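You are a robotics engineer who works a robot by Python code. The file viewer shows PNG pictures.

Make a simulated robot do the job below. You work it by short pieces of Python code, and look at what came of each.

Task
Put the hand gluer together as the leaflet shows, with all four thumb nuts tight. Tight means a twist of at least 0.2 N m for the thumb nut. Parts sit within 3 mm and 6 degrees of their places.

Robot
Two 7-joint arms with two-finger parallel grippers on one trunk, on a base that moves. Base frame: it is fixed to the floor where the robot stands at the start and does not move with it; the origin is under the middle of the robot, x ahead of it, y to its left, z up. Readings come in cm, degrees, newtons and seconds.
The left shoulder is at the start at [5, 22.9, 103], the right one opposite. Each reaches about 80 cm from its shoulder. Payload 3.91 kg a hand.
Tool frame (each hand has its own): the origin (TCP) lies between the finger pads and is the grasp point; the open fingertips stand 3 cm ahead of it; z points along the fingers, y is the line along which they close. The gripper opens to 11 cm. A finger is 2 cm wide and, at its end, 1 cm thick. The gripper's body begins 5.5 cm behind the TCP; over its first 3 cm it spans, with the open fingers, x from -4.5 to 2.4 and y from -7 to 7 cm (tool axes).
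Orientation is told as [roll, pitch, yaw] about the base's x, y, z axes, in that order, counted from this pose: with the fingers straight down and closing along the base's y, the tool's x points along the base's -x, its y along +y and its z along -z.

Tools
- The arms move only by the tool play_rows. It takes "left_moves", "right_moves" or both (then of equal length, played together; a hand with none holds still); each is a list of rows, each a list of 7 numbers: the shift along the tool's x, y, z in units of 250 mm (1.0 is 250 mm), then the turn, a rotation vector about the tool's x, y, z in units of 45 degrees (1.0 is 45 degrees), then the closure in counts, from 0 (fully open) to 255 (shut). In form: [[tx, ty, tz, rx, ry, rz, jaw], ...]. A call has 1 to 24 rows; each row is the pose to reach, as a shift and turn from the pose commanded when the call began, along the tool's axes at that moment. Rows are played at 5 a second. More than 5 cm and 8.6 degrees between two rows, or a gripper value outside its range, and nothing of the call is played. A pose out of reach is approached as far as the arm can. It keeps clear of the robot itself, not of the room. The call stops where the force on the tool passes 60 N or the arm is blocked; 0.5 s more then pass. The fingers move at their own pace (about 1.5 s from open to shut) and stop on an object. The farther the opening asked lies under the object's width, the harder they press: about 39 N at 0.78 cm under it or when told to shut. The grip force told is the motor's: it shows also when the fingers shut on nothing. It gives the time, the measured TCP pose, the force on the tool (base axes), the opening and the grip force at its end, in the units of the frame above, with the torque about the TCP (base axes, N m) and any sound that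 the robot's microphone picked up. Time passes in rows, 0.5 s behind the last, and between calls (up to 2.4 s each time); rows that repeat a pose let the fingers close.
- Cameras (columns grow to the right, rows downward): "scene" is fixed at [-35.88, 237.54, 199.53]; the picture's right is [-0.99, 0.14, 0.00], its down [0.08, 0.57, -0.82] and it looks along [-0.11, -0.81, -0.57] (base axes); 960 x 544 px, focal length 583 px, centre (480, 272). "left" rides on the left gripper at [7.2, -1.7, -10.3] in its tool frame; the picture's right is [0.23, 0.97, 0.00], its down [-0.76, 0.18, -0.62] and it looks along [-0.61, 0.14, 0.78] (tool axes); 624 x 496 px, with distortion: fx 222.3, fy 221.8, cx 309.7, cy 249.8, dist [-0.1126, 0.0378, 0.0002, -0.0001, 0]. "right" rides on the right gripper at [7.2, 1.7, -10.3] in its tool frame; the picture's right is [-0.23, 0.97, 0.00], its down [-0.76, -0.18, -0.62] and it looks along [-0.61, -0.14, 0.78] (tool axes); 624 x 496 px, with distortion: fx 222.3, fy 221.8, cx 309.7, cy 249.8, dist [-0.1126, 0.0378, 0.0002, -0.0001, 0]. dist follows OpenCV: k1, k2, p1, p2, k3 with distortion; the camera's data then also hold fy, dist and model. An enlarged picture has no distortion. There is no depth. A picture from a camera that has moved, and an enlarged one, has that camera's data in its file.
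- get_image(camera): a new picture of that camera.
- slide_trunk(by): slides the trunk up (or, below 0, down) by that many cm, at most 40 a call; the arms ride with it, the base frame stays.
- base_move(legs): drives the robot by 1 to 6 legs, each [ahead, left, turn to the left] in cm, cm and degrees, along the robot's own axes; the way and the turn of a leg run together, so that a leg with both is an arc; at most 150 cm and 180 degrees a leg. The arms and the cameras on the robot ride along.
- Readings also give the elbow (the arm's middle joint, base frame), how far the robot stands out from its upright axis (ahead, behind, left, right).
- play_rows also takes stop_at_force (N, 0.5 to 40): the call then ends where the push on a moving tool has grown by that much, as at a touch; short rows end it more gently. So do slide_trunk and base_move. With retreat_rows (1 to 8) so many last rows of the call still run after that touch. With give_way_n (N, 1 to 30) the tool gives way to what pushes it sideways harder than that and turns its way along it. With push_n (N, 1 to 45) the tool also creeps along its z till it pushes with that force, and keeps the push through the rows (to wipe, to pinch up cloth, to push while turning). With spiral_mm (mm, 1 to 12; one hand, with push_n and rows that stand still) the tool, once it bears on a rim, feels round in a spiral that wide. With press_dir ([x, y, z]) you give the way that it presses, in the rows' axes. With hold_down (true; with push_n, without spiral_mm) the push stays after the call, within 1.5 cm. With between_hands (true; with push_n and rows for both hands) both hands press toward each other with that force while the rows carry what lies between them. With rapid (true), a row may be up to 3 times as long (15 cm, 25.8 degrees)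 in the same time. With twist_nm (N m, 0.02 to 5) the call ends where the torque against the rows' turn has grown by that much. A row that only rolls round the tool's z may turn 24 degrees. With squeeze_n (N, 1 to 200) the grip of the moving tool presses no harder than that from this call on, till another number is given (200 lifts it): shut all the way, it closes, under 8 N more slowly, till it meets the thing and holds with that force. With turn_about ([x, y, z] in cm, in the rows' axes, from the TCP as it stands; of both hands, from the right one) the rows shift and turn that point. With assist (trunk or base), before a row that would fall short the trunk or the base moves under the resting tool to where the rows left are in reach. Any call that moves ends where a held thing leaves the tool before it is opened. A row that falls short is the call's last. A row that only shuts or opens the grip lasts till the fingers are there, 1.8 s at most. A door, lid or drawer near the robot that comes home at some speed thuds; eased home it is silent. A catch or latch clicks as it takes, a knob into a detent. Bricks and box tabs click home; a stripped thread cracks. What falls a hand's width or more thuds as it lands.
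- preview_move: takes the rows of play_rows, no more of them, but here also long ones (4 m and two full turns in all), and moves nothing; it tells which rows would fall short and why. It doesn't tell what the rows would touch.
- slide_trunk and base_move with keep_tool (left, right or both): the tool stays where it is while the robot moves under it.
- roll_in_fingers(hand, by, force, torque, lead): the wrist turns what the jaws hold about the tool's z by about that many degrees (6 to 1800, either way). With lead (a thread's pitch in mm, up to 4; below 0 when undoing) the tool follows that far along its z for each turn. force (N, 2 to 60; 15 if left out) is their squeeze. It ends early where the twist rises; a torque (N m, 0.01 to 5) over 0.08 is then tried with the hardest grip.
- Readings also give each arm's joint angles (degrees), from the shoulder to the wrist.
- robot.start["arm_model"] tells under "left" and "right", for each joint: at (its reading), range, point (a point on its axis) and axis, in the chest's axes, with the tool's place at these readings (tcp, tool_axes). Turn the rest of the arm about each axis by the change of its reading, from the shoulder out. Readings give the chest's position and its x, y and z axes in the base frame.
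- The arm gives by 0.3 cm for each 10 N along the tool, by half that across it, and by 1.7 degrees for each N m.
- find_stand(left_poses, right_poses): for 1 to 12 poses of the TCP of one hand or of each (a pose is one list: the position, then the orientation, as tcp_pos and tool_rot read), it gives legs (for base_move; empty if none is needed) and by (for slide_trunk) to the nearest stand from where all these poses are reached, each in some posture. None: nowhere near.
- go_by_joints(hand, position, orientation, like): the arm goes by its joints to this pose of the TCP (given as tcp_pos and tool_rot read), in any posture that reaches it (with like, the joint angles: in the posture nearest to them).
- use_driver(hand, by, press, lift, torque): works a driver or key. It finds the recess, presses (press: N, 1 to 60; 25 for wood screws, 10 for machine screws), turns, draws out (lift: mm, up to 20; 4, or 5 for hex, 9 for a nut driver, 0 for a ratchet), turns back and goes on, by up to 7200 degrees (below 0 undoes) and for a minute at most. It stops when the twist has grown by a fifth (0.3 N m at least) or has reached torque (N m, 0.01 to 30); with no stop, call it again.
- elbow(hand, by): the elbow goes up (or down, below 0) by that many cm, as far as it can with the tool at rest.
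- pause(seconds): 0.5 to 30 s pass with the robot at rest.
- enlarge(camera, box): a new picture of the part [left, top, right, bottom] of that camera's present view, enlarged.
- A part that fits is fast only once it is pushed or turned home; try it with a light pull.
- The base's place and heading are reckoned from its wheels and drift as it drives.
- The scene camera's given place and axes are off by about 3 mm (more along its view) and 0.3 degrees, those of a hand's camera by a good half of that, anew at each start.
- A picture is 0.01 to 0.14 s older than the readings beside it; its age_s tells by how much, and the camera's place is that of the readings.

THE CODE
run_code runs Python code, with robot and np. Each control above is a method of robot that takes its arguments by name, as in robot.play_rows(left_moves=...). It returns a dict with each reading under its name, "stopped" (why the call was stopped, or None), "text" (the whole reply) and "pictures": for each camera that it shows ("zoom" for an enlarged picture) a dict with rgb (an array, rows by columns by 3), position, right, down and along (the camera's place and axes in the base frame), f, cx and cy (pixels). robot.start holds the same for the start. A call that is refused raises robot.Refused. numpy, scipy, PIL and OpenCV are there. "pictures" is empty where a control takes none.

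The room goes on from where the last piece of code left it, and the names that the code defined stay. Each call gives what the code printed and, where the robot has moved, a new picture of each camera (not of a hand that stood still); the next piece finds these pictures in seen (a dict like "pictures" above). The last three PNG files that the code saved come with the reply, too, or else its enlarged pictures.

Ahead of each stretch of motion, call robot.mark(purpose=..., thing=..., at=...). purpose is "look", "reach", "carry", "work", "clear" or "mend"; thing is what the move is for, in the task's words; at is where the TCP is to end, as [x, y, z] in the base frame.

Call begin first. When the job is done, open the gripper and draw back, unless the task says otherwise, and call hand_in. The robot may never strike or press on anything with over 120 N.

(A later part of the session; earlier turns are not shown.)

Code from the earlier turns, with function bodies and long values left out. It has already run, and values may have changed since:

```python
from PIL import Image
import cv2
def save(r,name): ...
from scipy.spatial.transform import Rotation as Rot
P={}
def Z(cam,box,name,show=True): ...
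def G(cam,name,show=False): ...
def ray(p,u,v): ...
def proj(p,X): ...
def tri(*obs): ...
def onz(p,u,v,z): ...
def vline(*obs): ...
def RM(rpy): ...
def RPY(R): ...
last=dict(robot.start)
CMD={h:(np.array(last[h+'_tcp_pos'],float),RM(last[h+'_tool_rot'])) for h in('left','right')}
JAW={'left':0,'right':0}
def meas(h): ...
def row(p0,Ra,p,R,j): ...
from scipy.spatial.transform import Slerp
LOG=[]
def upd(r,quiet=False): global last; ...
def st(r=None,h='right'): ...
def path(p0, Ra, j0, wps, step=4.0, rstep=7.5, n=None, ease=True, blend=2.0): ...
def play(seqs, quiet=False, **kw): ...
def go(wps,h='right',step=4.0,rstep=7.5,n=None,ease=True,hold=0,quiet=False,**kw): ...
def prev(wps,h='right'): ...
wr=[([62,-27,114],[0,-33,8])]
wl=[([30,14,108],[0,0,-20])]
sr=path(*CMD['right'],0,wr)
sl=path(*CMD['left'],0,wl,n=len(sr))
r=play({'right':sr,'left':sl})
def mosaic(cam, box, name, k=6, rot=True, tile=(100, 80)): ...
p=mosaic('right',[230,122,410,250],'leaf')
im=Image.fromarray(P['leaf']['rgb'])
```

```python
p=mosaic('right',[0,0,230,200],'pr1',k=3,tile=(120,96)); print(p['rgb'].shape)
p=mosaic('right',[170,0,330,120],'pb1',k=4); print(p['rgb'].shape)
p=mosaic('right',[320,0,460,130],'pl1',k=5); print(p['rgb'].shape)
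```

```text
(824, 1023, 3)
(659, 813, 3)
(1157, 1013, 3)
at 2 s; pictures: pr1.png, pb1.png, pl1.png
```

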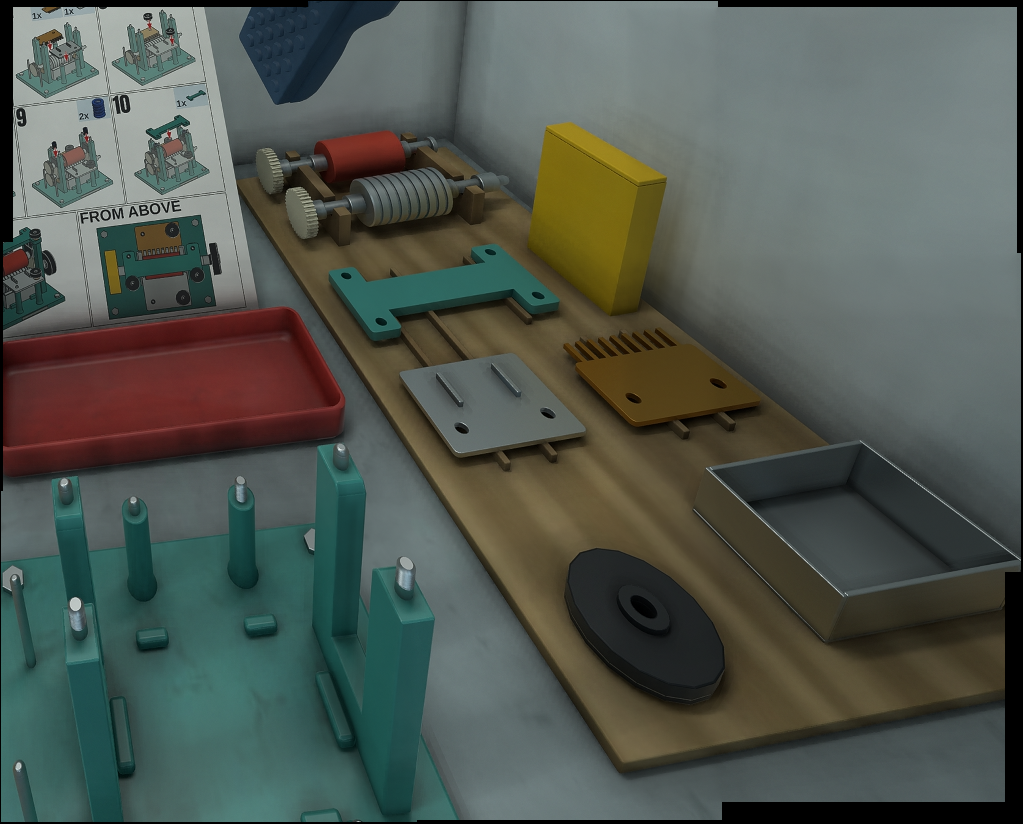

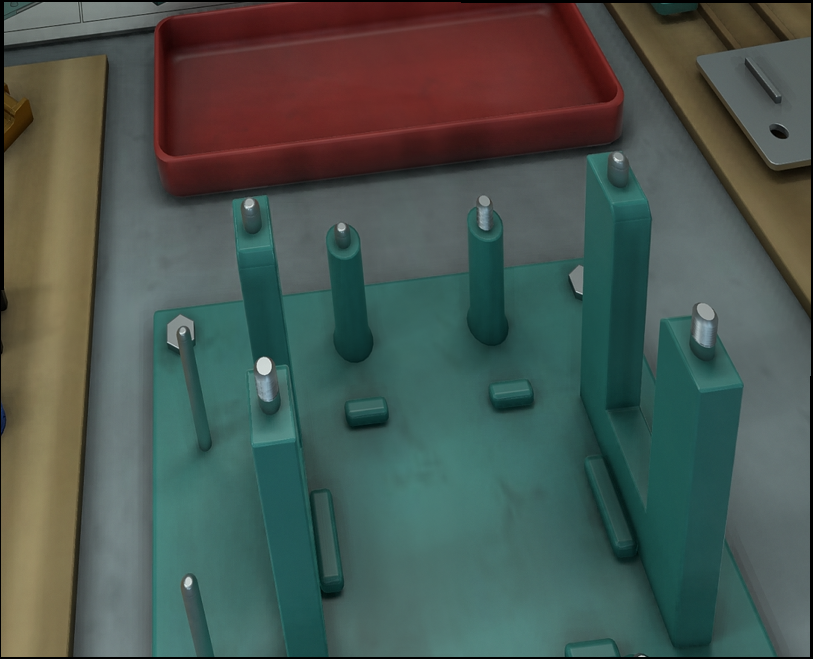

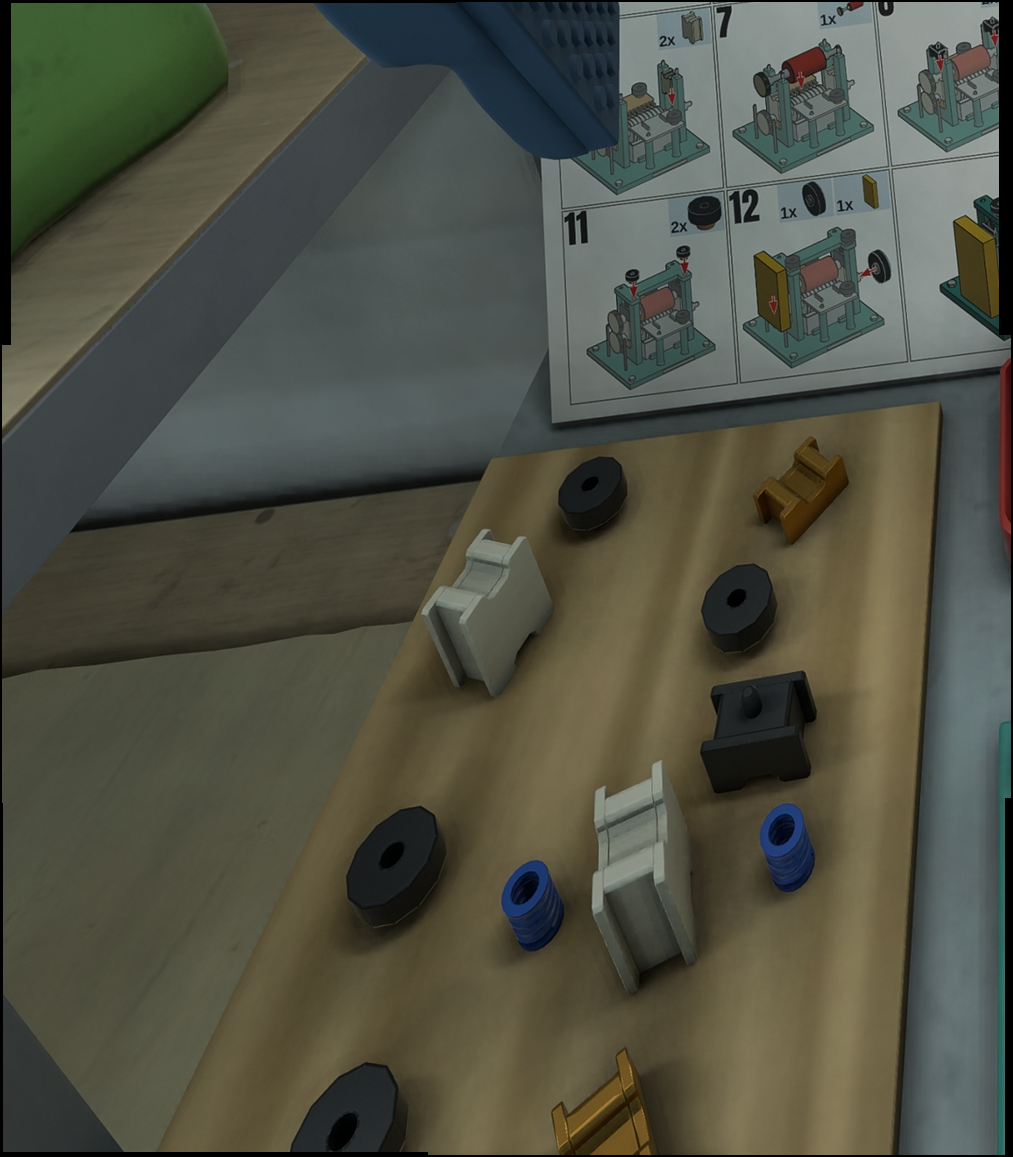

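```python
im.crop((790,490,1640,820)).resize((1700,660),Image.LANCZOS).save('d.png')
p=mosaic('right',[100,100,240,215],'pr2',k=6); print(p['rgb'].shape)
p=mosaic('right',[0,0,160,130],'pr3',k=3.5); print(p['rgb'].shape)
```

```text
(961, 1205, 3)
(802, 697, 3)
at 2 s; pictures: d.png, pr2.png, pr3.png
```

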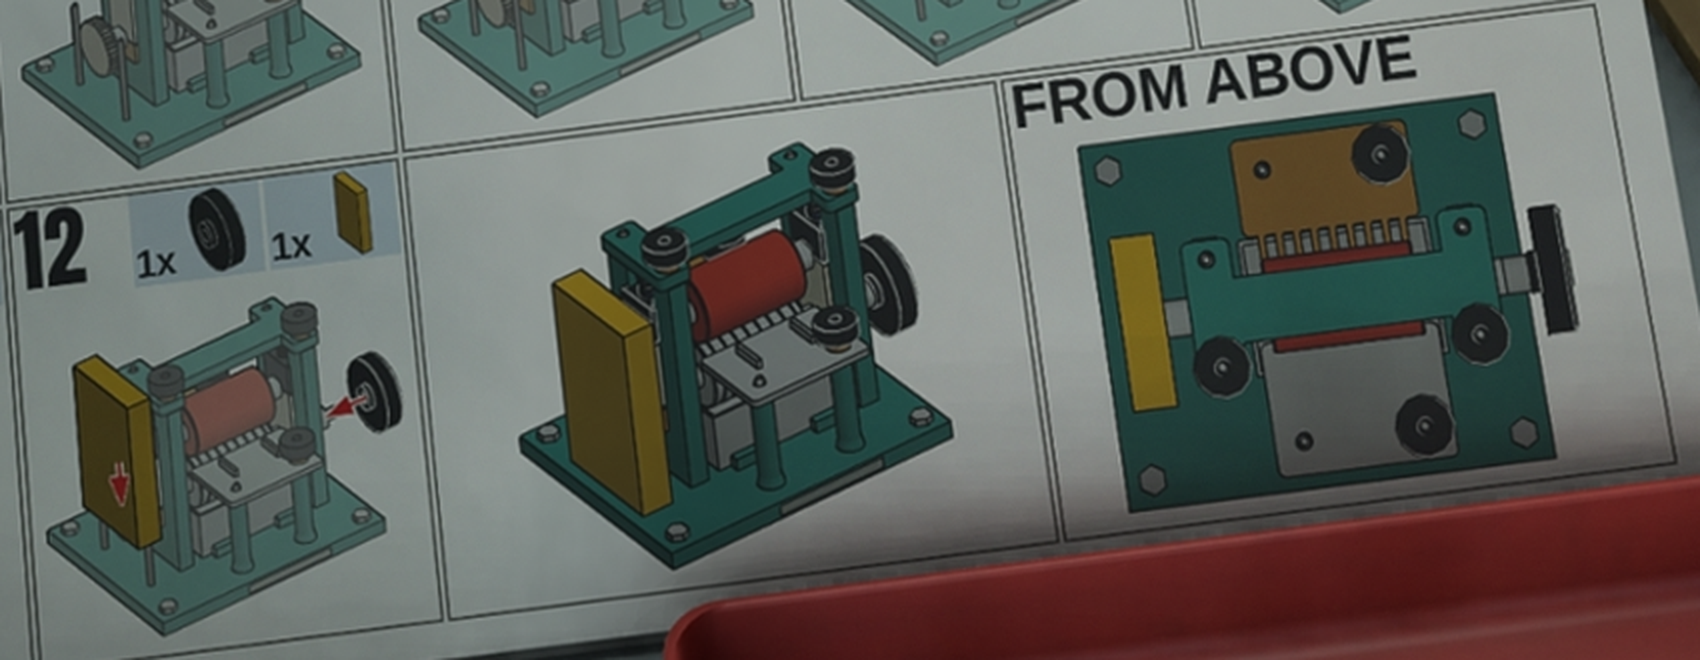

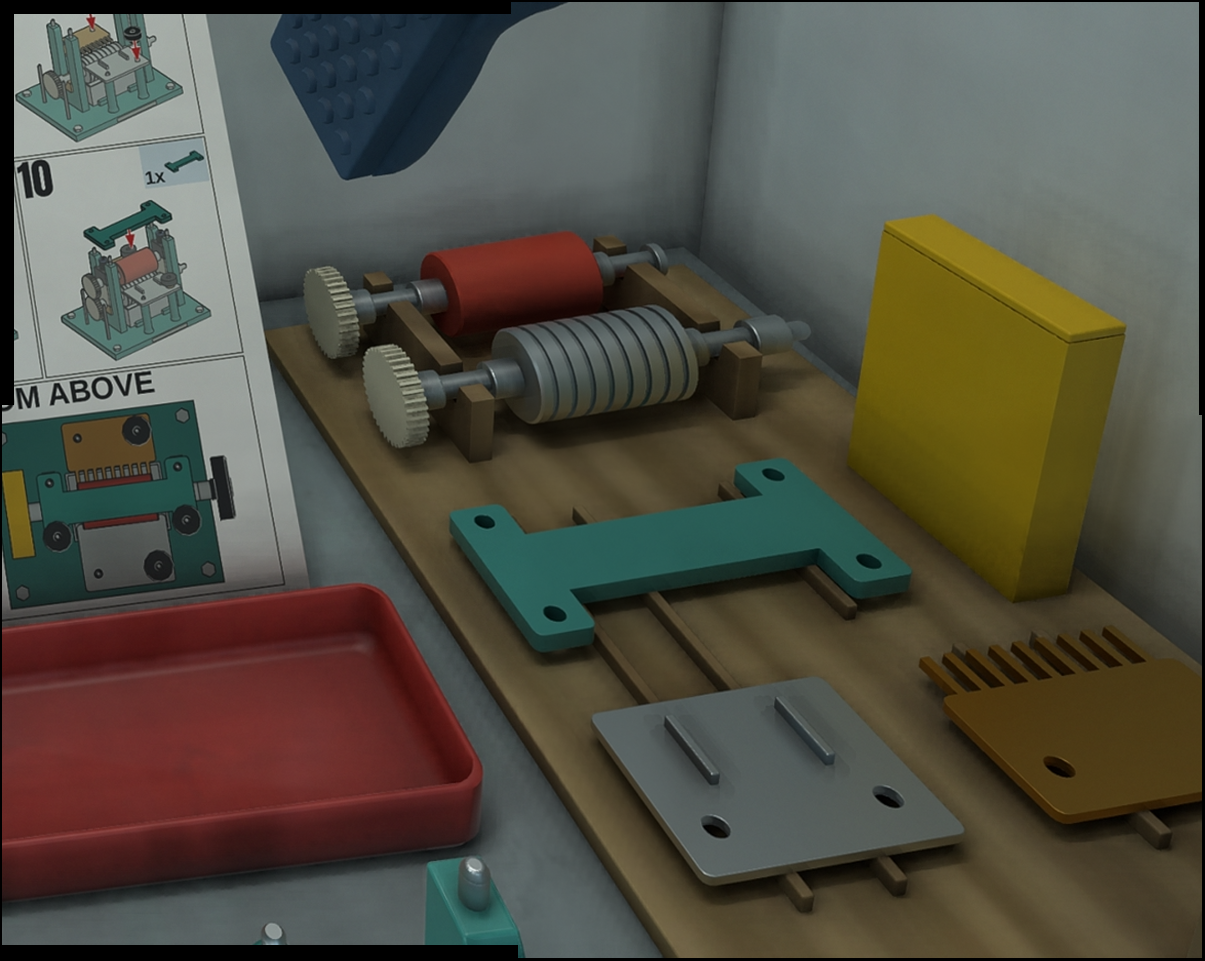

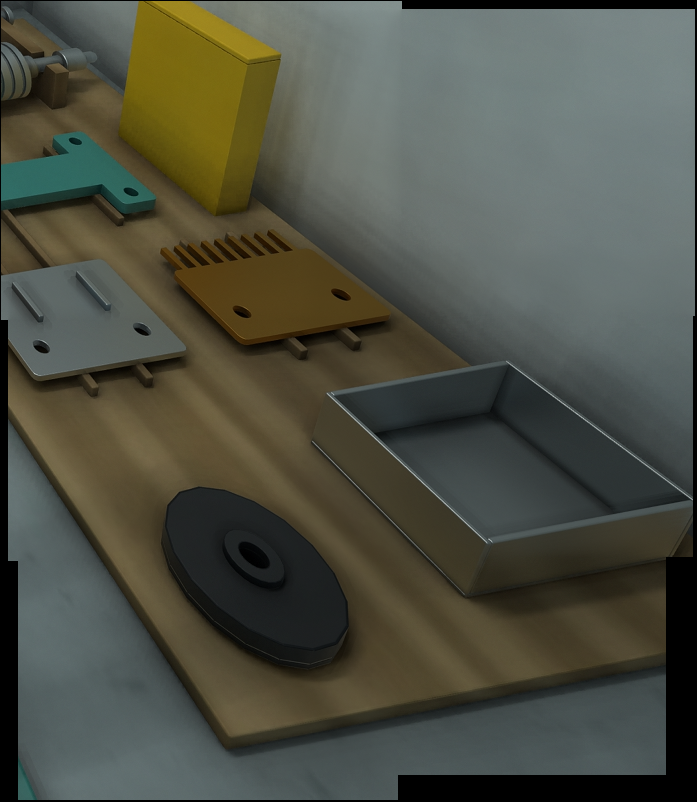

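```python
Z('scene',[130,40,290,130],'g1'); Z('scene',[90,125,250,215],'g2')
Image.fromarray(P['g1']['rgb'][30:480,100:560]).resize((920,900),Image.LANCZOS).save('g1.png')
Image.fromarray(P['g2']['rgb'][0:400,200:760]).resize((1680,1200),Image.LANCZOS).save('g2.png')
Z('right',[70,15,170,95],'g3')
```

```text
at 2 s; pictures: g1.png, g2.png, g3.png
```

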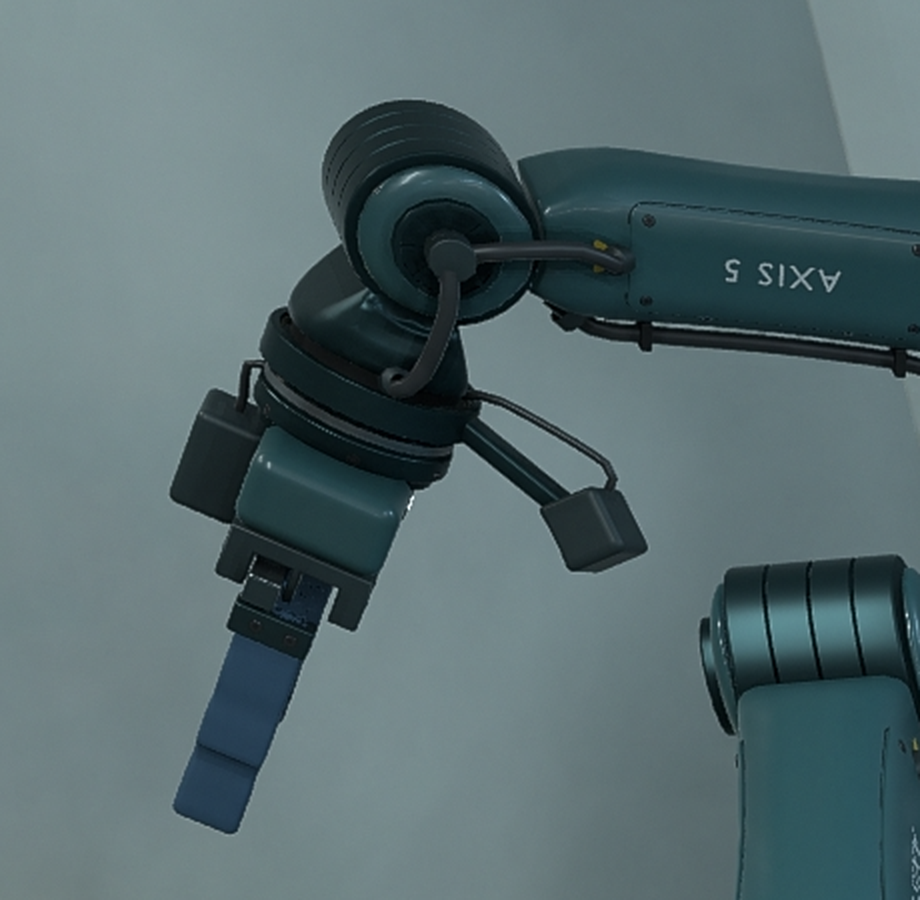

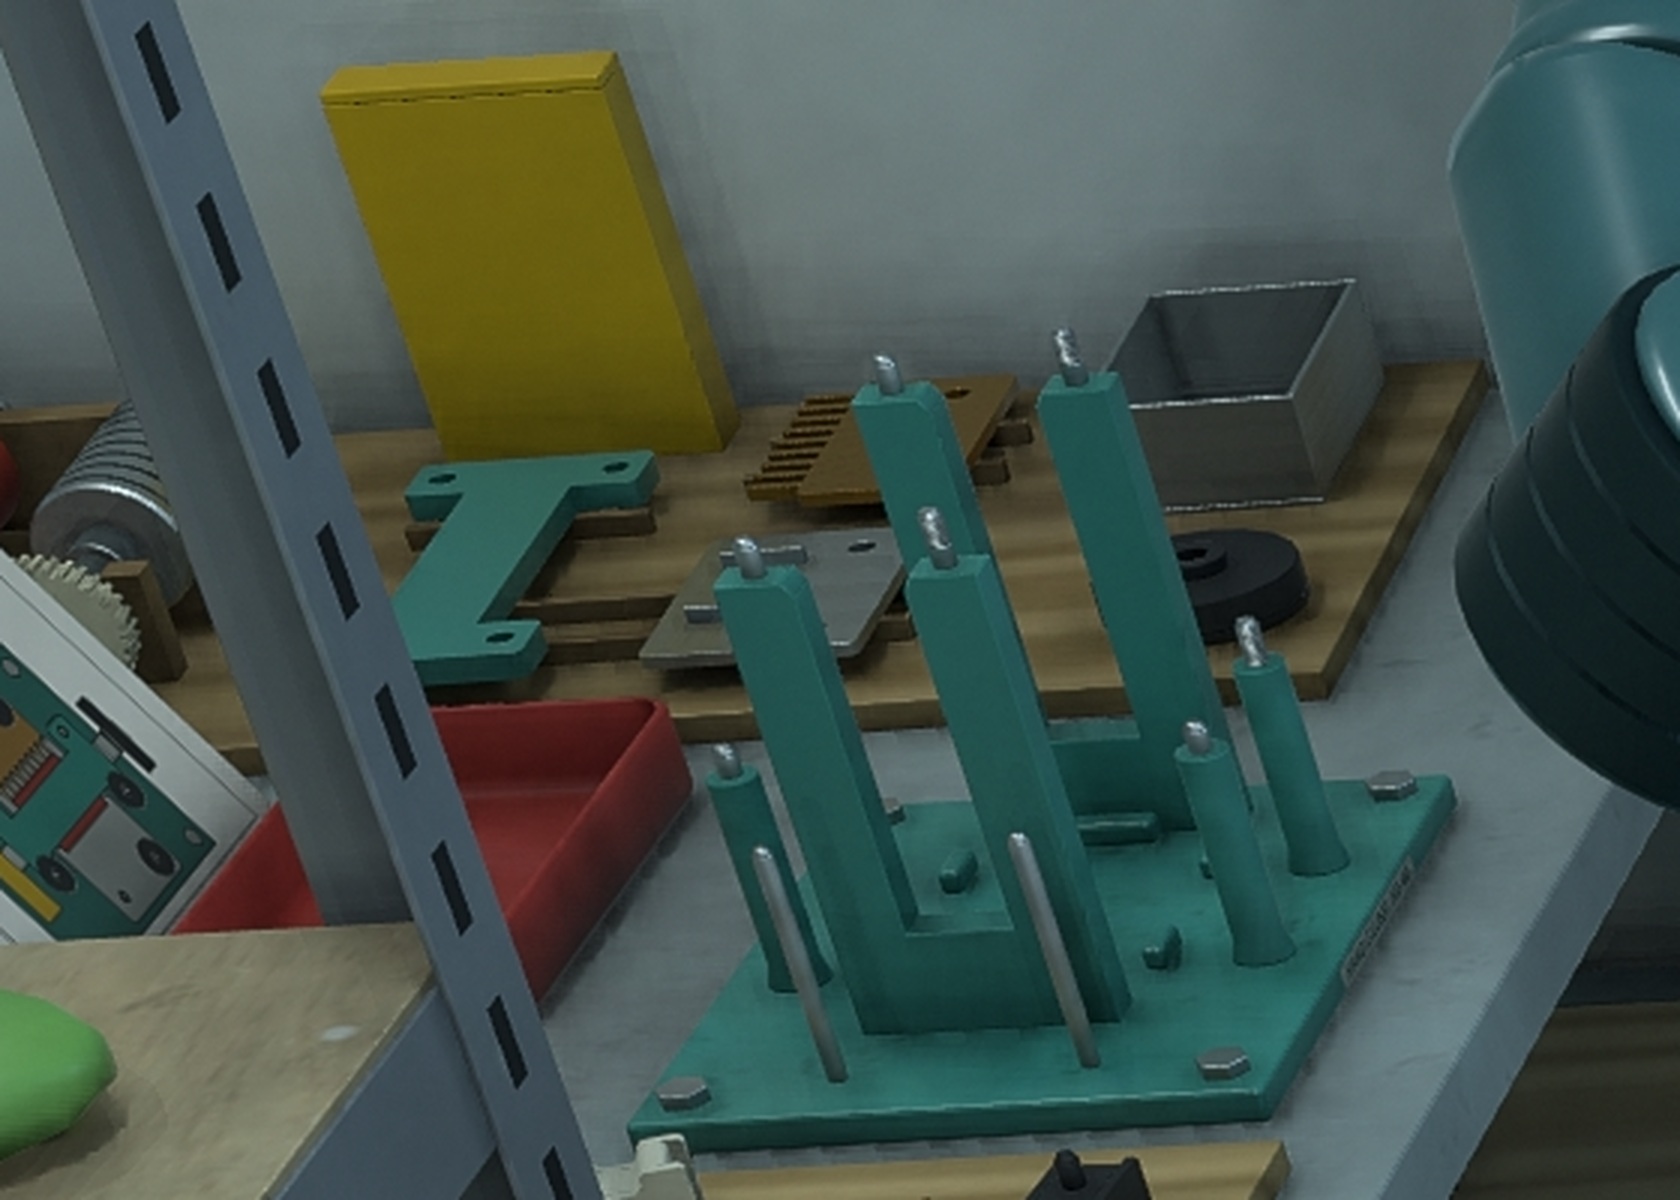

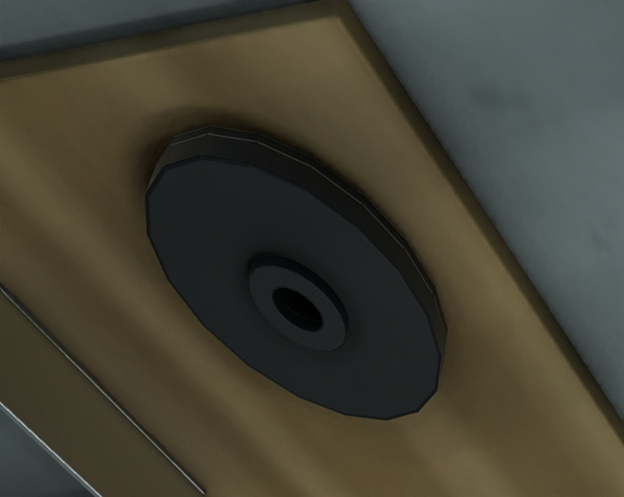

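```python
def view(src,box,s,name,show=True,gamma=1.0):
    p=dict(P[src] if isinstance(src,str) else src); l,t,r_,b=[int(x) for x in box]
    l=max(l,0);t=max(t,0)
    img=p['rgb'][t:b,l:r_]; img=cv2.resize(img,None,fx=s,fy=s,interpolation=cv2.INTER_CUBIC)
    if gamma!=1: img=(255*(img/255.)**gamma).astype(np.uint8)
    p.update(rgb=img,f=p['f']*s,cx=(p['cx']-l+.5)*s-.5,cy=(p['cy']-t+.5)*s-.5)
    if 'fy' in p: p['fy']*=s
    P[name]=p
    if show: Image.fromarray(img).save(name+'.png')
    return p
view('g2',[200,0,760,400],3,'g2z',False)
pts=dict(
 studNR=[('g2z',1064,332),('pb1',705,312),('pr1',406,563)],
 studNL=[('g2z',931,511),('pb1',264,365),('pr1',76,603)],
 pinFR=[('g2z',882,358),('pb1',618,157)],
 pinFL=[('g2z',745,542),('pb1',250,202)],
 sFL=[('g2z',723,748),('pb1',341,227)],
 gF=[('g2z',762,851),('pb1',182,331)],
 gN=[('g2z',1017,837),('pb1',189,581)],
 boltFL=[('g2z',684,1088),('pb1',181,332)],
 guardTNL=[('g2z',602,82),('pr2',1071,338)],
 guardTFL=[('g2z',323,96),('pr2',885,224)],
 guardBNL=[('g2z',722,450),('pr2',1014,600)],
 brNR=[('g2z',616,467),('pr2',868,561)],
 brFR=[('g2z',442,479),('pr2',773,474)],
 brNL=[('g2z',499,637),('pr2',554,613)],
 tabNR=[('g2z',862,546),('pr2',888,797)],
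 combNR=[('g2z',957,393),('pr3',341,295)],
 trNL=[('g2z',1296,396),('pr3',490,541)],
 trNR=[('g2z',1354,282),('pr3',692,500)],
 trFR=[('g2z',1150,296),('pr3',507,363)],
 wheel=[('g2z',1192,555),('pr3',254,555)],
 boardNL=[('g2z',1325,675),('pr3',228,738)],
)
for k,v in pts.items(): print(k,*tri(*v))
for k,(n,u,v,z) in dict(rolG=('pr2',598,365,81),rolR=('pr2',512,282,81),corner=('pr2',700,255,77),nutA=('pl1',590,483,79.5),brassA=('pl1',800,485,79),whiteA=('pl1',478,570,81.5),boardFR=('pl1',940,403,77.8)).items(): print(k,onz(n,u,v,z))
```

```text
studNR [ 65.1  -37.56  92.2 ] [1.   0.5  0.49]
studNL [ 65.42 -26.39  91.96] [1.01 0.51 0.51]
pinFR [ 70.01 -37.73  91.63] [0.84 0.84]
pinFL [ 70.32 -26.46  91.39] [0.79 0.79]
sFL [ 73.69 -29.5   84.63] [0.81 0.81]
gF [ 71.11 -23.45  84.45] [0.76 0.76]
gN [ 64.94 -23.39  84.59] [0.72 0.72]
boltFL [ 74.6  -22.76  78.42] [0.75 0.75]
guardTNL [ 86.09 -65.82  88.87] [0.92 0.92]
guardTFL [ 93.73 -65.99  88.72] [0.92 0.92]
guardBNL [ 85.74 -65.18  78.32] [0.88 0.88]
brNR [ 86.99 -60.89  79.64] [0.89 0.89]
brFR [ 91.8  -61.06  79.41] [0.9 0.9]
brNL [ 86.76 -49.56  79.48] [0.88 0.88]
tabNR [ 78.71 -54.84  79.54] [0.85 0.85]
combNR [ 78.82 -65.02  79.85] [0.87 0.87]
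trNL [ 67.31 -57.8   82.37] [0.63 0.63]
trNR [ 67.37 -64.99  82.89] [0.61 0.61]
trFR [ 73.02 -65.48  82.42] [0.77 0.77]
wheel [ 68.77 -50.97  80.58] [0.72 0.72]
boardNL [ 64.86 -46.81  78.69] [0.61 0.61]
rolG [ 96.03 -56.97  81.  ]
rolR [102.46 -56.78  81.  ]
corner [108.09 -69.73  77.  ]
nutA [84.77 -5.2  79.5 ]
brassA [ 83.77 -13.91  79.  ]
whiteA [80.03 -3.26 81.5 ]
boardFR [ 87.85 -19.23  77.8 ]
at 2 s; pictures: none, as the robot has not moved
```

```python
p=mosaic('right',[370,160,540,330],'f1',k=4,rot=False)
p=mosaic('right',[100,200,250,370],'f2',k=4,rot=False)
Z('scene',[60,60,260,200],'w1')
print(vline(('pr2',720,5),('s1',305,5)),vline(('pr2',700,250),('s1',376,180)))
```

```text
[112.29 -72.52] [111.7  -72.35]
at 2 s; pictures: f1.png, f2.png, w1.png
```

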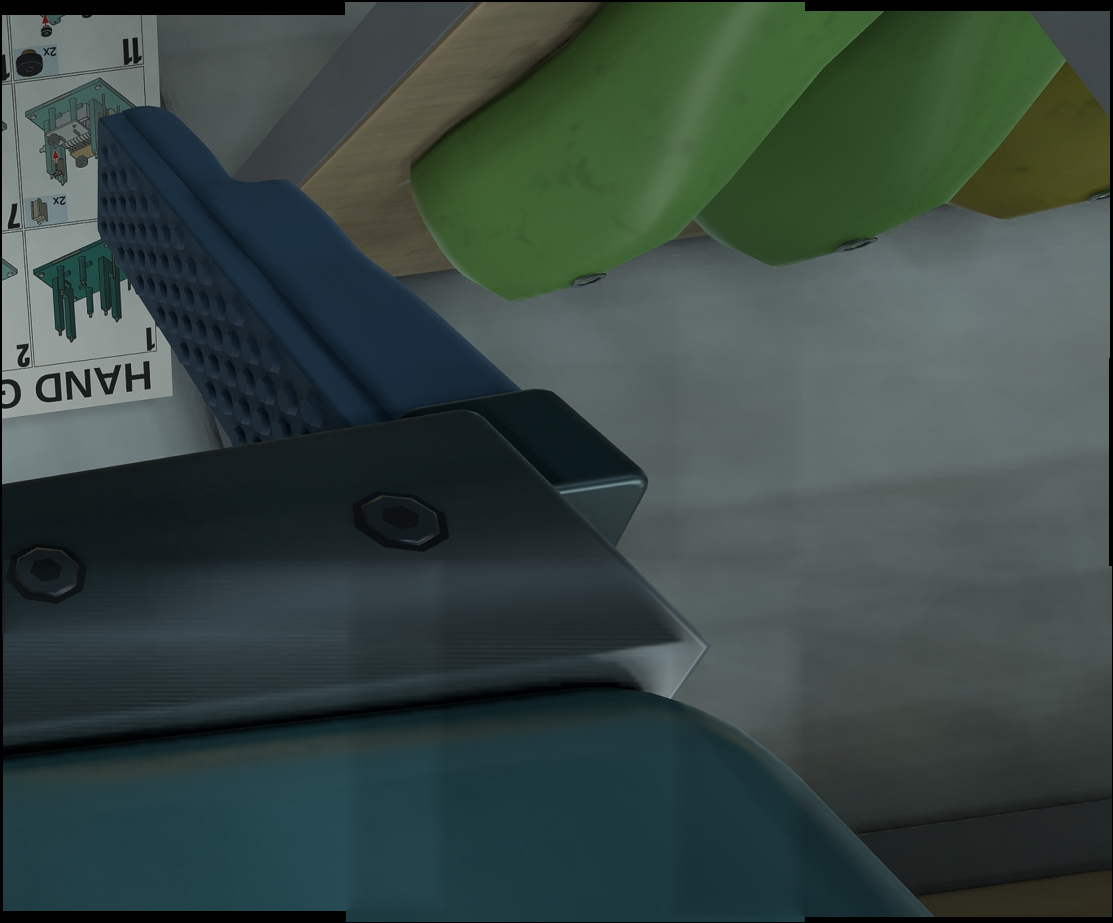

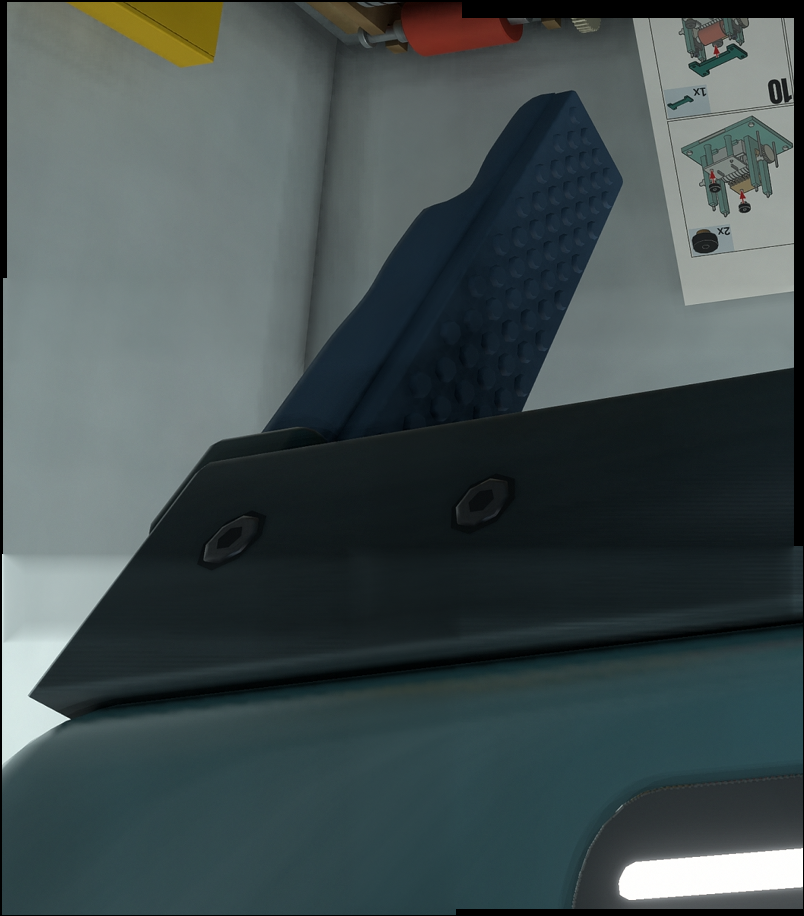

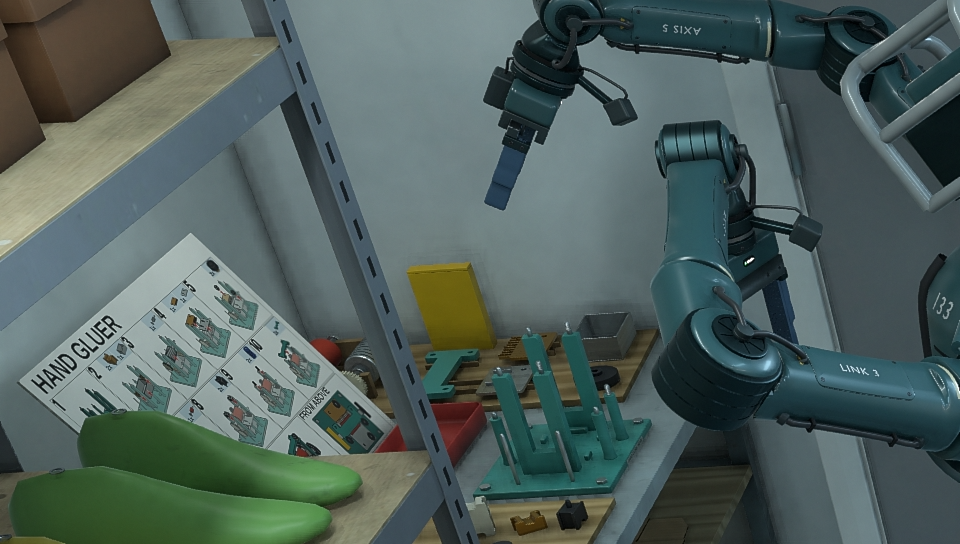

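```python
def camR(p): return np.array([p['right'],p['down'],p['along']],float).T
pm,Rm_=meas('right')
print(Rm_.T@camR(P['R1']), Rm_.T@(P['R1']['position']-pm))
p0_=np.array(robot.start['right_tcp_pos']);R0_=RM(robot.start['right_tool_rot'])
np.set_printoptions(precision=4)
print(R0_.T@camR(P['R']), R0_.T@(P['R']['position']-p0_))
np.set_printoptions(precision=2)
def toolray(p,u,v):
    o,d=ray(p,u,v); return Rm_.T@(o-pm),Rm_.T@d
def onplane(o,d,ax,val): return o+d*(val-o[ax])/d[ax]
for n,pp in (('f1',[(103,120),(128,110),(163,107),(200,138),(232,180),(292,182),(330,218),(370,258),(420,295),(520,389),(340,425)]),('f2',[(572,91),(540,96),(500,135),(470,188),(425,210),(385,265),(350,315),(265,430)])):
    for u,v in pp: print(n,u,v,onplane(*toolray(n,u,v),0,1.0))
print('pad plane',onplane(*toolray('f1',103,120),1,5.5),onplane(*toolray('f1',99,225),1,5.5),onplane(*toolray('f2',572,91),1,-5.5),onplane(*toolray('f2',622,180),1,-5.5))
for n,u,v in (('f1',480,412),('f1',708,648),('f2',210,463),('f2',30,695)): print('body',onplane(*toolray(n,u,v),0,2.4))
for u,v in ((550,392),(646,482)): print('slider',onplane(*toolray('f1',u,v),0,1.2))
view('g1',[100,30,560,480],2,'g1z',False)
for k,(u,v,y) in dict(tip1=(173,808,6),tip2=(237,833,6),b1=(355,630,6),b2=(217,575,6),box1=(170,497,2),box2=(213,390,2),cam1=(570,568,3),cam2=(645,550,3),cam3=(542,510,3),cam4=(610,487,3),fl1=(262,350,0),fl2=(478,410,0),w=(450,258,4)).items(): print(k,onplane(*toolray('g1z',u,v),1,y))
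```

```text
[[-0.22 -0.76 -0.61]
 [ 0.97 -0.18 -0.14]
 [ 0.   -0.62  0.78]] [  7.08   1.55 -10.39]
[[-0.2244 -0.7609 -0.6088]
 [ 0.9745 -0.1753 -0.1401]
 [-0.0002 -0.6248  0.7809]] [  7.1828   1.5975 -10.31  ]
f1 103 120 [1.   5.51 2.78]
f1 128 110 [1.   5.92 2.94]
f1 163 107 [1.   6.38 2.78]
f1 200 138 [1.   6.46 1.55]
f1 232 180 [1.   6.36 0.24]
f1 292 182 [ 1.    6.93 -0.1 ]
f1 330 218 [ 1.    6.91 -1.06]
f1 370 258 [ 1.    6.88 -1.98]
f1 420 295 [ 1.    6.96 -2.75]
f1 520 389 [ 1.    6.93 -4.29]
f1 340 425 [ 1.    5.43 -4.37]
f2 572 91 [ 1.   -5.8   2.78]
f2 540 96 [ 1.   -6.42  2.85]
f2 500 135 [ 1.   -6.72  1.73]
f2 470 188 [ 1.   -6.61  0.25]
f2 425 210 [ 1.   -7.18 -0.12]
f2 385 265 [ 1.   -7.2  -1.33]
f2 350 315 [ 1.   -7.19 -2.3 ]
f2 265 430 [ 1.   -7.24 -4.1 ]
pad plane [1.01 5.5  2.75] [-0.86  5.5   2.9 ] [ 1.25 -5.5   2.24] [-0.62 -5.5   2.31]
body [ 2.4   5.36 -5.84]
body [ 2.4   5.32 -7.69]
body [ 2.4  -5.55 -5.83]
body [ 2.4  -5.61 -7.69]
slider [ 1.2   6.93 -4.58]
slider [ 1.2   6.89 -5.64]
tip1 [-2.62  6.    2.2 ]
tip2 [-0.53  6.    2.14]
b1 [ 0.65  6.   -6.63]
b2 [-3.81  6.   -6.48]
box1 [-6.05  2.   -7.03]
box2 [ -5.94   2.   -11.28]
cam1 [  6.11   3.   -10.93]
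cam2 [  8.08   3.   -12.69]
cam3 [  4.65   3.   -12.49]
cam4 [  6.35   3.   -14.3 ]
fl1 [ -5.05   0.   -12.69]
fl2 [  1.71   0.   -13.94]
w [ -0.65   4.   -19.83]
at 2 s; pictures: none, as the robot has not moved
```

```python
AM=robot.start['arm_model']
def rotm(a,t):
    K=np.array([[0,-a[2],a[1]],[a[2],0,-a[0]],[-a[1],a[0],0]]); return np.eye(3)+np.sin(t)*K+(1-np.cos(t))*K@K
_AM={h:dict(at=np.array(AM[h]['at']),pt=np.array(AM[h]['point']),ax=np.array(AM[h]['axis'])/np.linalg.norm(AM[h]['axis'],axis=1)[:,None],tcp=np.array(AM[h]['tcp']),R=Rot.from_matrix(np.array(AM[h]['tool_axes']).T).as_matrix(),lim=np.array(AM[h]['range'])) for h in AM}
def fk(q,h='right'):
    m=_AM[h]; R=np.eye(3); t=np.zeros(3); pts=[];axs=[]
    for i in range(7):
        pts.append(R@m['pt'][i]+t); axs.append(R@m['ax'][i])
        Ri=rotm(m['ax'][i],np.radians(q[i]-m['at'][i])); t=t+R@(m['pt'][i]-Ri@m['pt'][i]); R=R@Ri
    p=R@m['tcp']+t; pts=np.array(pts);axs=np.array(axs)
    J=np.vstack([np.cross(axs,p-pts).T/100,axs.T])
    return p,R@m['R'],J,pts
def tochest(p,R,stand):
    x,y,psi,z=stand; Rc=rotm([0,0,1],np.radians(psi)); return Rc.T@(np.array(p)-[x,y,z]),Rc.T@R
def fromchest(p,stand):
    x,y,psi,z=stand; Rc=rotm([0,0,1],np.radians(psi)); return np.array(p)@Rc.T+[x,y,z]
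def ik(q,p,R,h='right',it=30,margin=0.5):
    q=np.array(q,float); lim=_AM[h]['lim']
    for _ in range(it):
        pc,Rc,J,pts=fk(q,h); e=np.r_[(p-pc)/100,Rot.from_matrix(R@Rc.T).as_rotvec()]
        if np.linalg.norm(e)<1e-4: break
        free=np.ones(7,bool)
        for _2 in range(3):
            Jf=J*free; dq=np.degrees(Jf.T@np.linalg.solve(Jf@Jf.T+1e-5*np.eye(6),e))
            bad=((q<=lim[:,0]+margin+1e-6)&(dq<0))|((q>=lim[:,1]-margin-1e-6)&(dq>0))
            if not bad.any(): break
            free&=~bad
        dq*=min(1,10/max(np.abs(dq).max(),1e-9)); q=np.clip(q+dq,lim[:,0]+margin,lim[:,1]-margin)
    pc,Rc,J,pts=fk(q,h)
    return q,np.linalg.norm(p-pc),np.degrees(Rot.from_matrix(R@Rc.T).magnitude()),pts
for h,s in (('right',sr),('left',sl)):
    q=np.array(robot.start[h+'_joint angles'])
    for p,R,j in s: q,e1,e2,pts=ik(q,*tochest(p,R,(0,0,0,103.04)),h)
    print(h,q,e1,e2,pts[3],'\n',last[h+'_joint angles'],last[h+'_elbow'])
    p,R,_,_=fk(last[h+'_joint angles'],h); print(p+[0,0,103.04],RPY(R))
```

```text
right [ -45.66  146.5    60.98   62.53  -66.31   73.3  -163.89] 2.3858369386063537e-05 8.941415556898586e-06 [ 24.85 -38.55  18.04] 
 [-45.8, 146.5, 60.8, 62.2, -65.7, 73.3, -164.6] [24.94, -38.44, 120.95]
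[ 62.04 -27.06 113.86] [  0.26 -32.75   8.24]
left [ 117.93   40.25  -71.53  115.94  -52.51  110.7  -113.6 ] 7.759570090700475e-06 1.3073665377020681e-05 [26.68 41.48 12.21] 
 [125.1, 41.5, -79.6, 115.9, -50.0, 106.4, -117.0] [25.06, 42.0, 117.32]
[ 29.86  13.96 108.12] [ -0.02   0.09 -19.92]
at 2 s; pictures: none, as the robot has not moved
```

```python
from scipy.optimize import least_squares
pts['boltNR']=[('g2z',1391,781),('r0',274,260),('l0',233,183)]
pts['boltNL']=[('g2z',1223,1059),('r0',420,236)]
pts['sNR']=[('g2z',1246,621),('r0',314,299),('l0',238,224)]
pts['sNL']=[('g2z',1196,725),('r0',365,288)]
pts['wheel'].append(('r0',188,333))
pts['boardNL']+=[('r0',213,293)]
pts['gN'].append(('r0',425,297))
pts['boltFL'].append(('l0',389,294))
pts['studNR'].append(('l0',161,288))
def camof(n): 
    p=P[n]
    return 'S' if p['position'][1]>200 else ('L' if n[0] in 'lL' and n!='leaf' else 'R')
def corr(p,x,kind):
    q=dict(p); Rc=camR(p); Rn=Rc@Rot.from_rotvec(np.radians(x[:3])).as_matrix()
    q.update(right=Rn[:,0],down=Rn[:,1],along=Rn[:,2],position=np.array(p['position'])+Rc@x[3:6]); return q
keys=list(pts); X0=np.array([tri(*pts[k])[0] for k in keys])
def res(x):
    c={'S':x[:6],'R':x[6:12],'L':x[12:18]}; X=x[18:].reshape(-1,3); out=[]
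    for k,Xi in zip(keys,X):
        for n,u,v in pts[k]:
            cm=camof(n); q=corr(P[n],c[cm],cm); s={'S':0.00025,'R':0.0015,'L':0.004}[cm]*q['f']
            out+=list((proj(q,Xi)-[u,v])/s)
    out+=list(x[:3]/0.3)+list(x[3:6]/0.4)+list(x[6:9]/0.17)+list(x[9:12]/0.17)+list(x[12:15]/0.17)+list(x[15:18]/0.17)
    return np.array(out)
sol=least_squares(res,np.r_[np.zeros(18),X0.ravel()],loss='soft_l1'); print(sol.x[:18].reshape(3,6),np.sqrt(np.mean(sol.fun**2)))
W0={k:X for k,X in zip(keys,sol.x[18:].reshape(-1,3))}
for k in keys: print(k,W0[k])
CS=sol.x[:6]
sc=corr(P['s1'],CS,'S'); P['s1c']=sc; P['Sc']=corr(P['S'],CS,'S')
print('corner',vline(('pr2',720,5),('s1c',305,5)))
print('door',onz('Sc',270,271,0),onz('Sc',420,261,0))
```

```text
Traceback (most recent call last):
  File "code16", line 3, in <module>
    pts['boltNR']=[('g2z',1391,781),('r0',274,260),('l0',233,183)]
    ~~~^^^^^^^^^^
IndexError: only integers, slices (`:`), ellipsis (`...`), numpy.newaxis (`None`) and integer or boolean arrays are valid indices
at 2 s; pictures: none, as the robot has not moved
```

```python
OB=dict(
 studNR=[('g2z',1064,332),('pb1',705,312),('pr1',406,563),('l0',161,288)],
 studNL=[('g2z',931,511),('pb1',264,365),('pr1',76,603)],
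 pinFR=[('g2z',882,358),('pb1',618,157)],
 pinFL=[('g2z',745,542),('pb1',250,202)],
 sFL=[('g2z',723,748),('pb1',341,227)],
 gF=[('g2z',762,851),('pb1',182,331)],
 gN=[('g2z',1017,837),('pb1',189,581),('r0',425,297)],
 boltFL=[('g2z',684,1088),('pb1',181,332),('l0',389,294)],
 guardTNL=[('g2z',602,82),('pr2',1071,338)],
 guardTFL=[('g2z',323,96),('pr2',885,224)],
 guardBNL=[('g2z',722,450),('pr2',1014,600)],
 brNR=[('g2z',616,467),('pr2',868,561)],
 brFR=[('g2z',442,479),('pr2',773,474)],
 brNL=[('g2z',499,637),('pr2',554,613)],
 tabNR=[('g2z',862,546),('pr2',888,797)],
 combNR=[('g2z',957,393),('pr3',341,295)],
 trNL=[('g2z',1296,396),('pr3',490,541)],
 trNR=[('g2z',1354,282),('pr3',692,500)],
 trFR=[('g2z',1150,296),('pr3',507,363)],
 wheel=[('g2z',1192,555),('pr3',254,555),('r0',188,333)],
 boardNL=[('g2z',1325,675),('pr3',228,738),('r0',213,293)],
 boltNR=[('g2z',1391,781),('r0',274,260),('l0',233,183)],
 boltNL=[('g2z',1223,1059),('r0',420,236)],
 sNR=[('g2z',1246,621),('r0',314,299),('l0',238,224)],
 sNL=[('g2z',1196,725),('r0',365,288)])
def camof(n): 
    p=P[n]
    return 'S' if p['position'][1]>200 else ('L' if n=='l0' else 'R')
def corr(p,x,kind=None):
    q=dict(p); Rc=camR(p); Rn=Rc@Rot.from_rotvec(np.radians(x[:3])).as_matrix()
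    q.update(right=Rn[:,0],down=Rn[:,1],along=Rn[:,2],position=np.array(p['position'])+Rc@x[3:6]); return q
keys=list(OB); X0=np.array([tri(*OB[k])[0] for k in keys])
def res(x):
    c={'S':x[:6],'R':x[6:12],'L':x[12:18]}; X=x[18:].reshape(-1,3); out=[]; cache={}
    for k,Xi in zip(keys,X):
        for n,u,v in OB[k]:
            cm=camof(n)
            if n not in cache: cache[n]=corr(P[n],c[cm])
            q=cache[n]; s={'S':0.00025,'R':0.0015,'L':0.004}[cm]*q['f']
            out+=list((proj(q,Xi)-[u,v])/s)
    out+=list(x[:3]/0.3)+list(x[3:6]/0.4)+list(x[6:9]/0.17)+list(x[9:12]/0.17)+list(x[12:15]/0.17)+list(x[15:18]/0.17)
    return np.array(out)
sol=least_squares(res,np.r_[np.zeros(18),X0.ravel()],loss='soft_l1'); print(sol.x[:18].reshape(3,6),np.sqrt(np.mean(sol.fun**2)))
W0={k:X for k,X in zip(keys,sol.x[18:].reshape(-1,3))}
for k in keys: print(k,W0[k])
CS=sol.x[:6]
P['s1c']=corr(P['s1'],CS); P['Sc']=corr(P['S'],CS)
print('corner',vline(('pr2',720,5),('s1c',305,5)))
print('door',onz('Sc',270,271,0),onz('Sc',420,261,0))
```

```text
[[-0.28  0.14  0.11  0.15  0.1   0.07]
 [ 0.02 -0.    0.08 -0.11 -0.12  0.07]
 [-0.01 -0.15  0.02 -0.14 -0.01 -0.05]] 0.32271911715706303
studNR [ 65.37 -37.96  90.96]
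studNL [ 65.54 -26.32  91.03]
pinFR [ 70.   -38.01  90.47]
pinFL [ 70.2  -26.4   90.46]
sFL [ 73.61 -29.51  83.61]
gF [ 71.   -23.34  83.46]
gN [ 64.81 -23.28  83.45]
boltFL [ 74.5  -22.64  77.42]
guardTNL [ 85.8  -65.91  88.02]
guardTFL [ 93.08 -65.58  88.16]
guardBNL [ 85.89 -65.94  76.95]
brNR [ 87.   -61.37  78.47]
brFR [ 91.66 -61.28  78.44]
brNL [ 86.7  -49.77  78.46]
tabNR [ 78.89 -55.6   78.07]
combNR [ 79.2  -66.41  78.08]
trNL [ 67.77 -59.61  80.17]
trNR [ 68.08 -67.75  80.25]
trFR [ 73.63 -67.6   80.22]
wheel [ 69.   -52.04  78.76]
boardNL [ 65.02 -47.7   76.83]
boltNR [ 61.05 -39.02  77.43]
boltNL [ 61.3  -22.4   77.43]
sNR [ 61.93 -34.78  84.  ]
sNL [ 61.97 -29.34  83.57]
corner [110.73 -71.39]
door [ 47.11 -60.4    0.  ] [-41.76 -58.24   0.  ]
at 2 s; pictures: none, as the robot has not moved
```

```python
for u,v in ((218,3),(240,70),(260,138),(268,147),(262,141)): print('R',onz('R',u,v,0))
for u,v in ((178,3),(188,68),(190,83),(165,86),(166,112)): print('L',onz('L',u,v,0))
Z('scene',[200,180,440,360],'w2')
view('R',[100,60,420,330],3,'w3')
```

```text
R [-12.78 -58.59   0.  ]
R [  8.98 -58.72   0.  ]
R [ 39.73 -59.96   0.  ]
R [ 45.2  -57.33   0.  ]
R [ 41.44 -59.44   0.  ]
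L [ 21.47 -59.49   0.  ]
L [ 40.13 -58.31   0.  ]
L [ 45.55 -57.88   0.  ]
L [ 49.02 -69.32   0.  ]
L [ 59.84 -70.39   0.  ]
at 2 s; pictures: w2.png, w3.png
```

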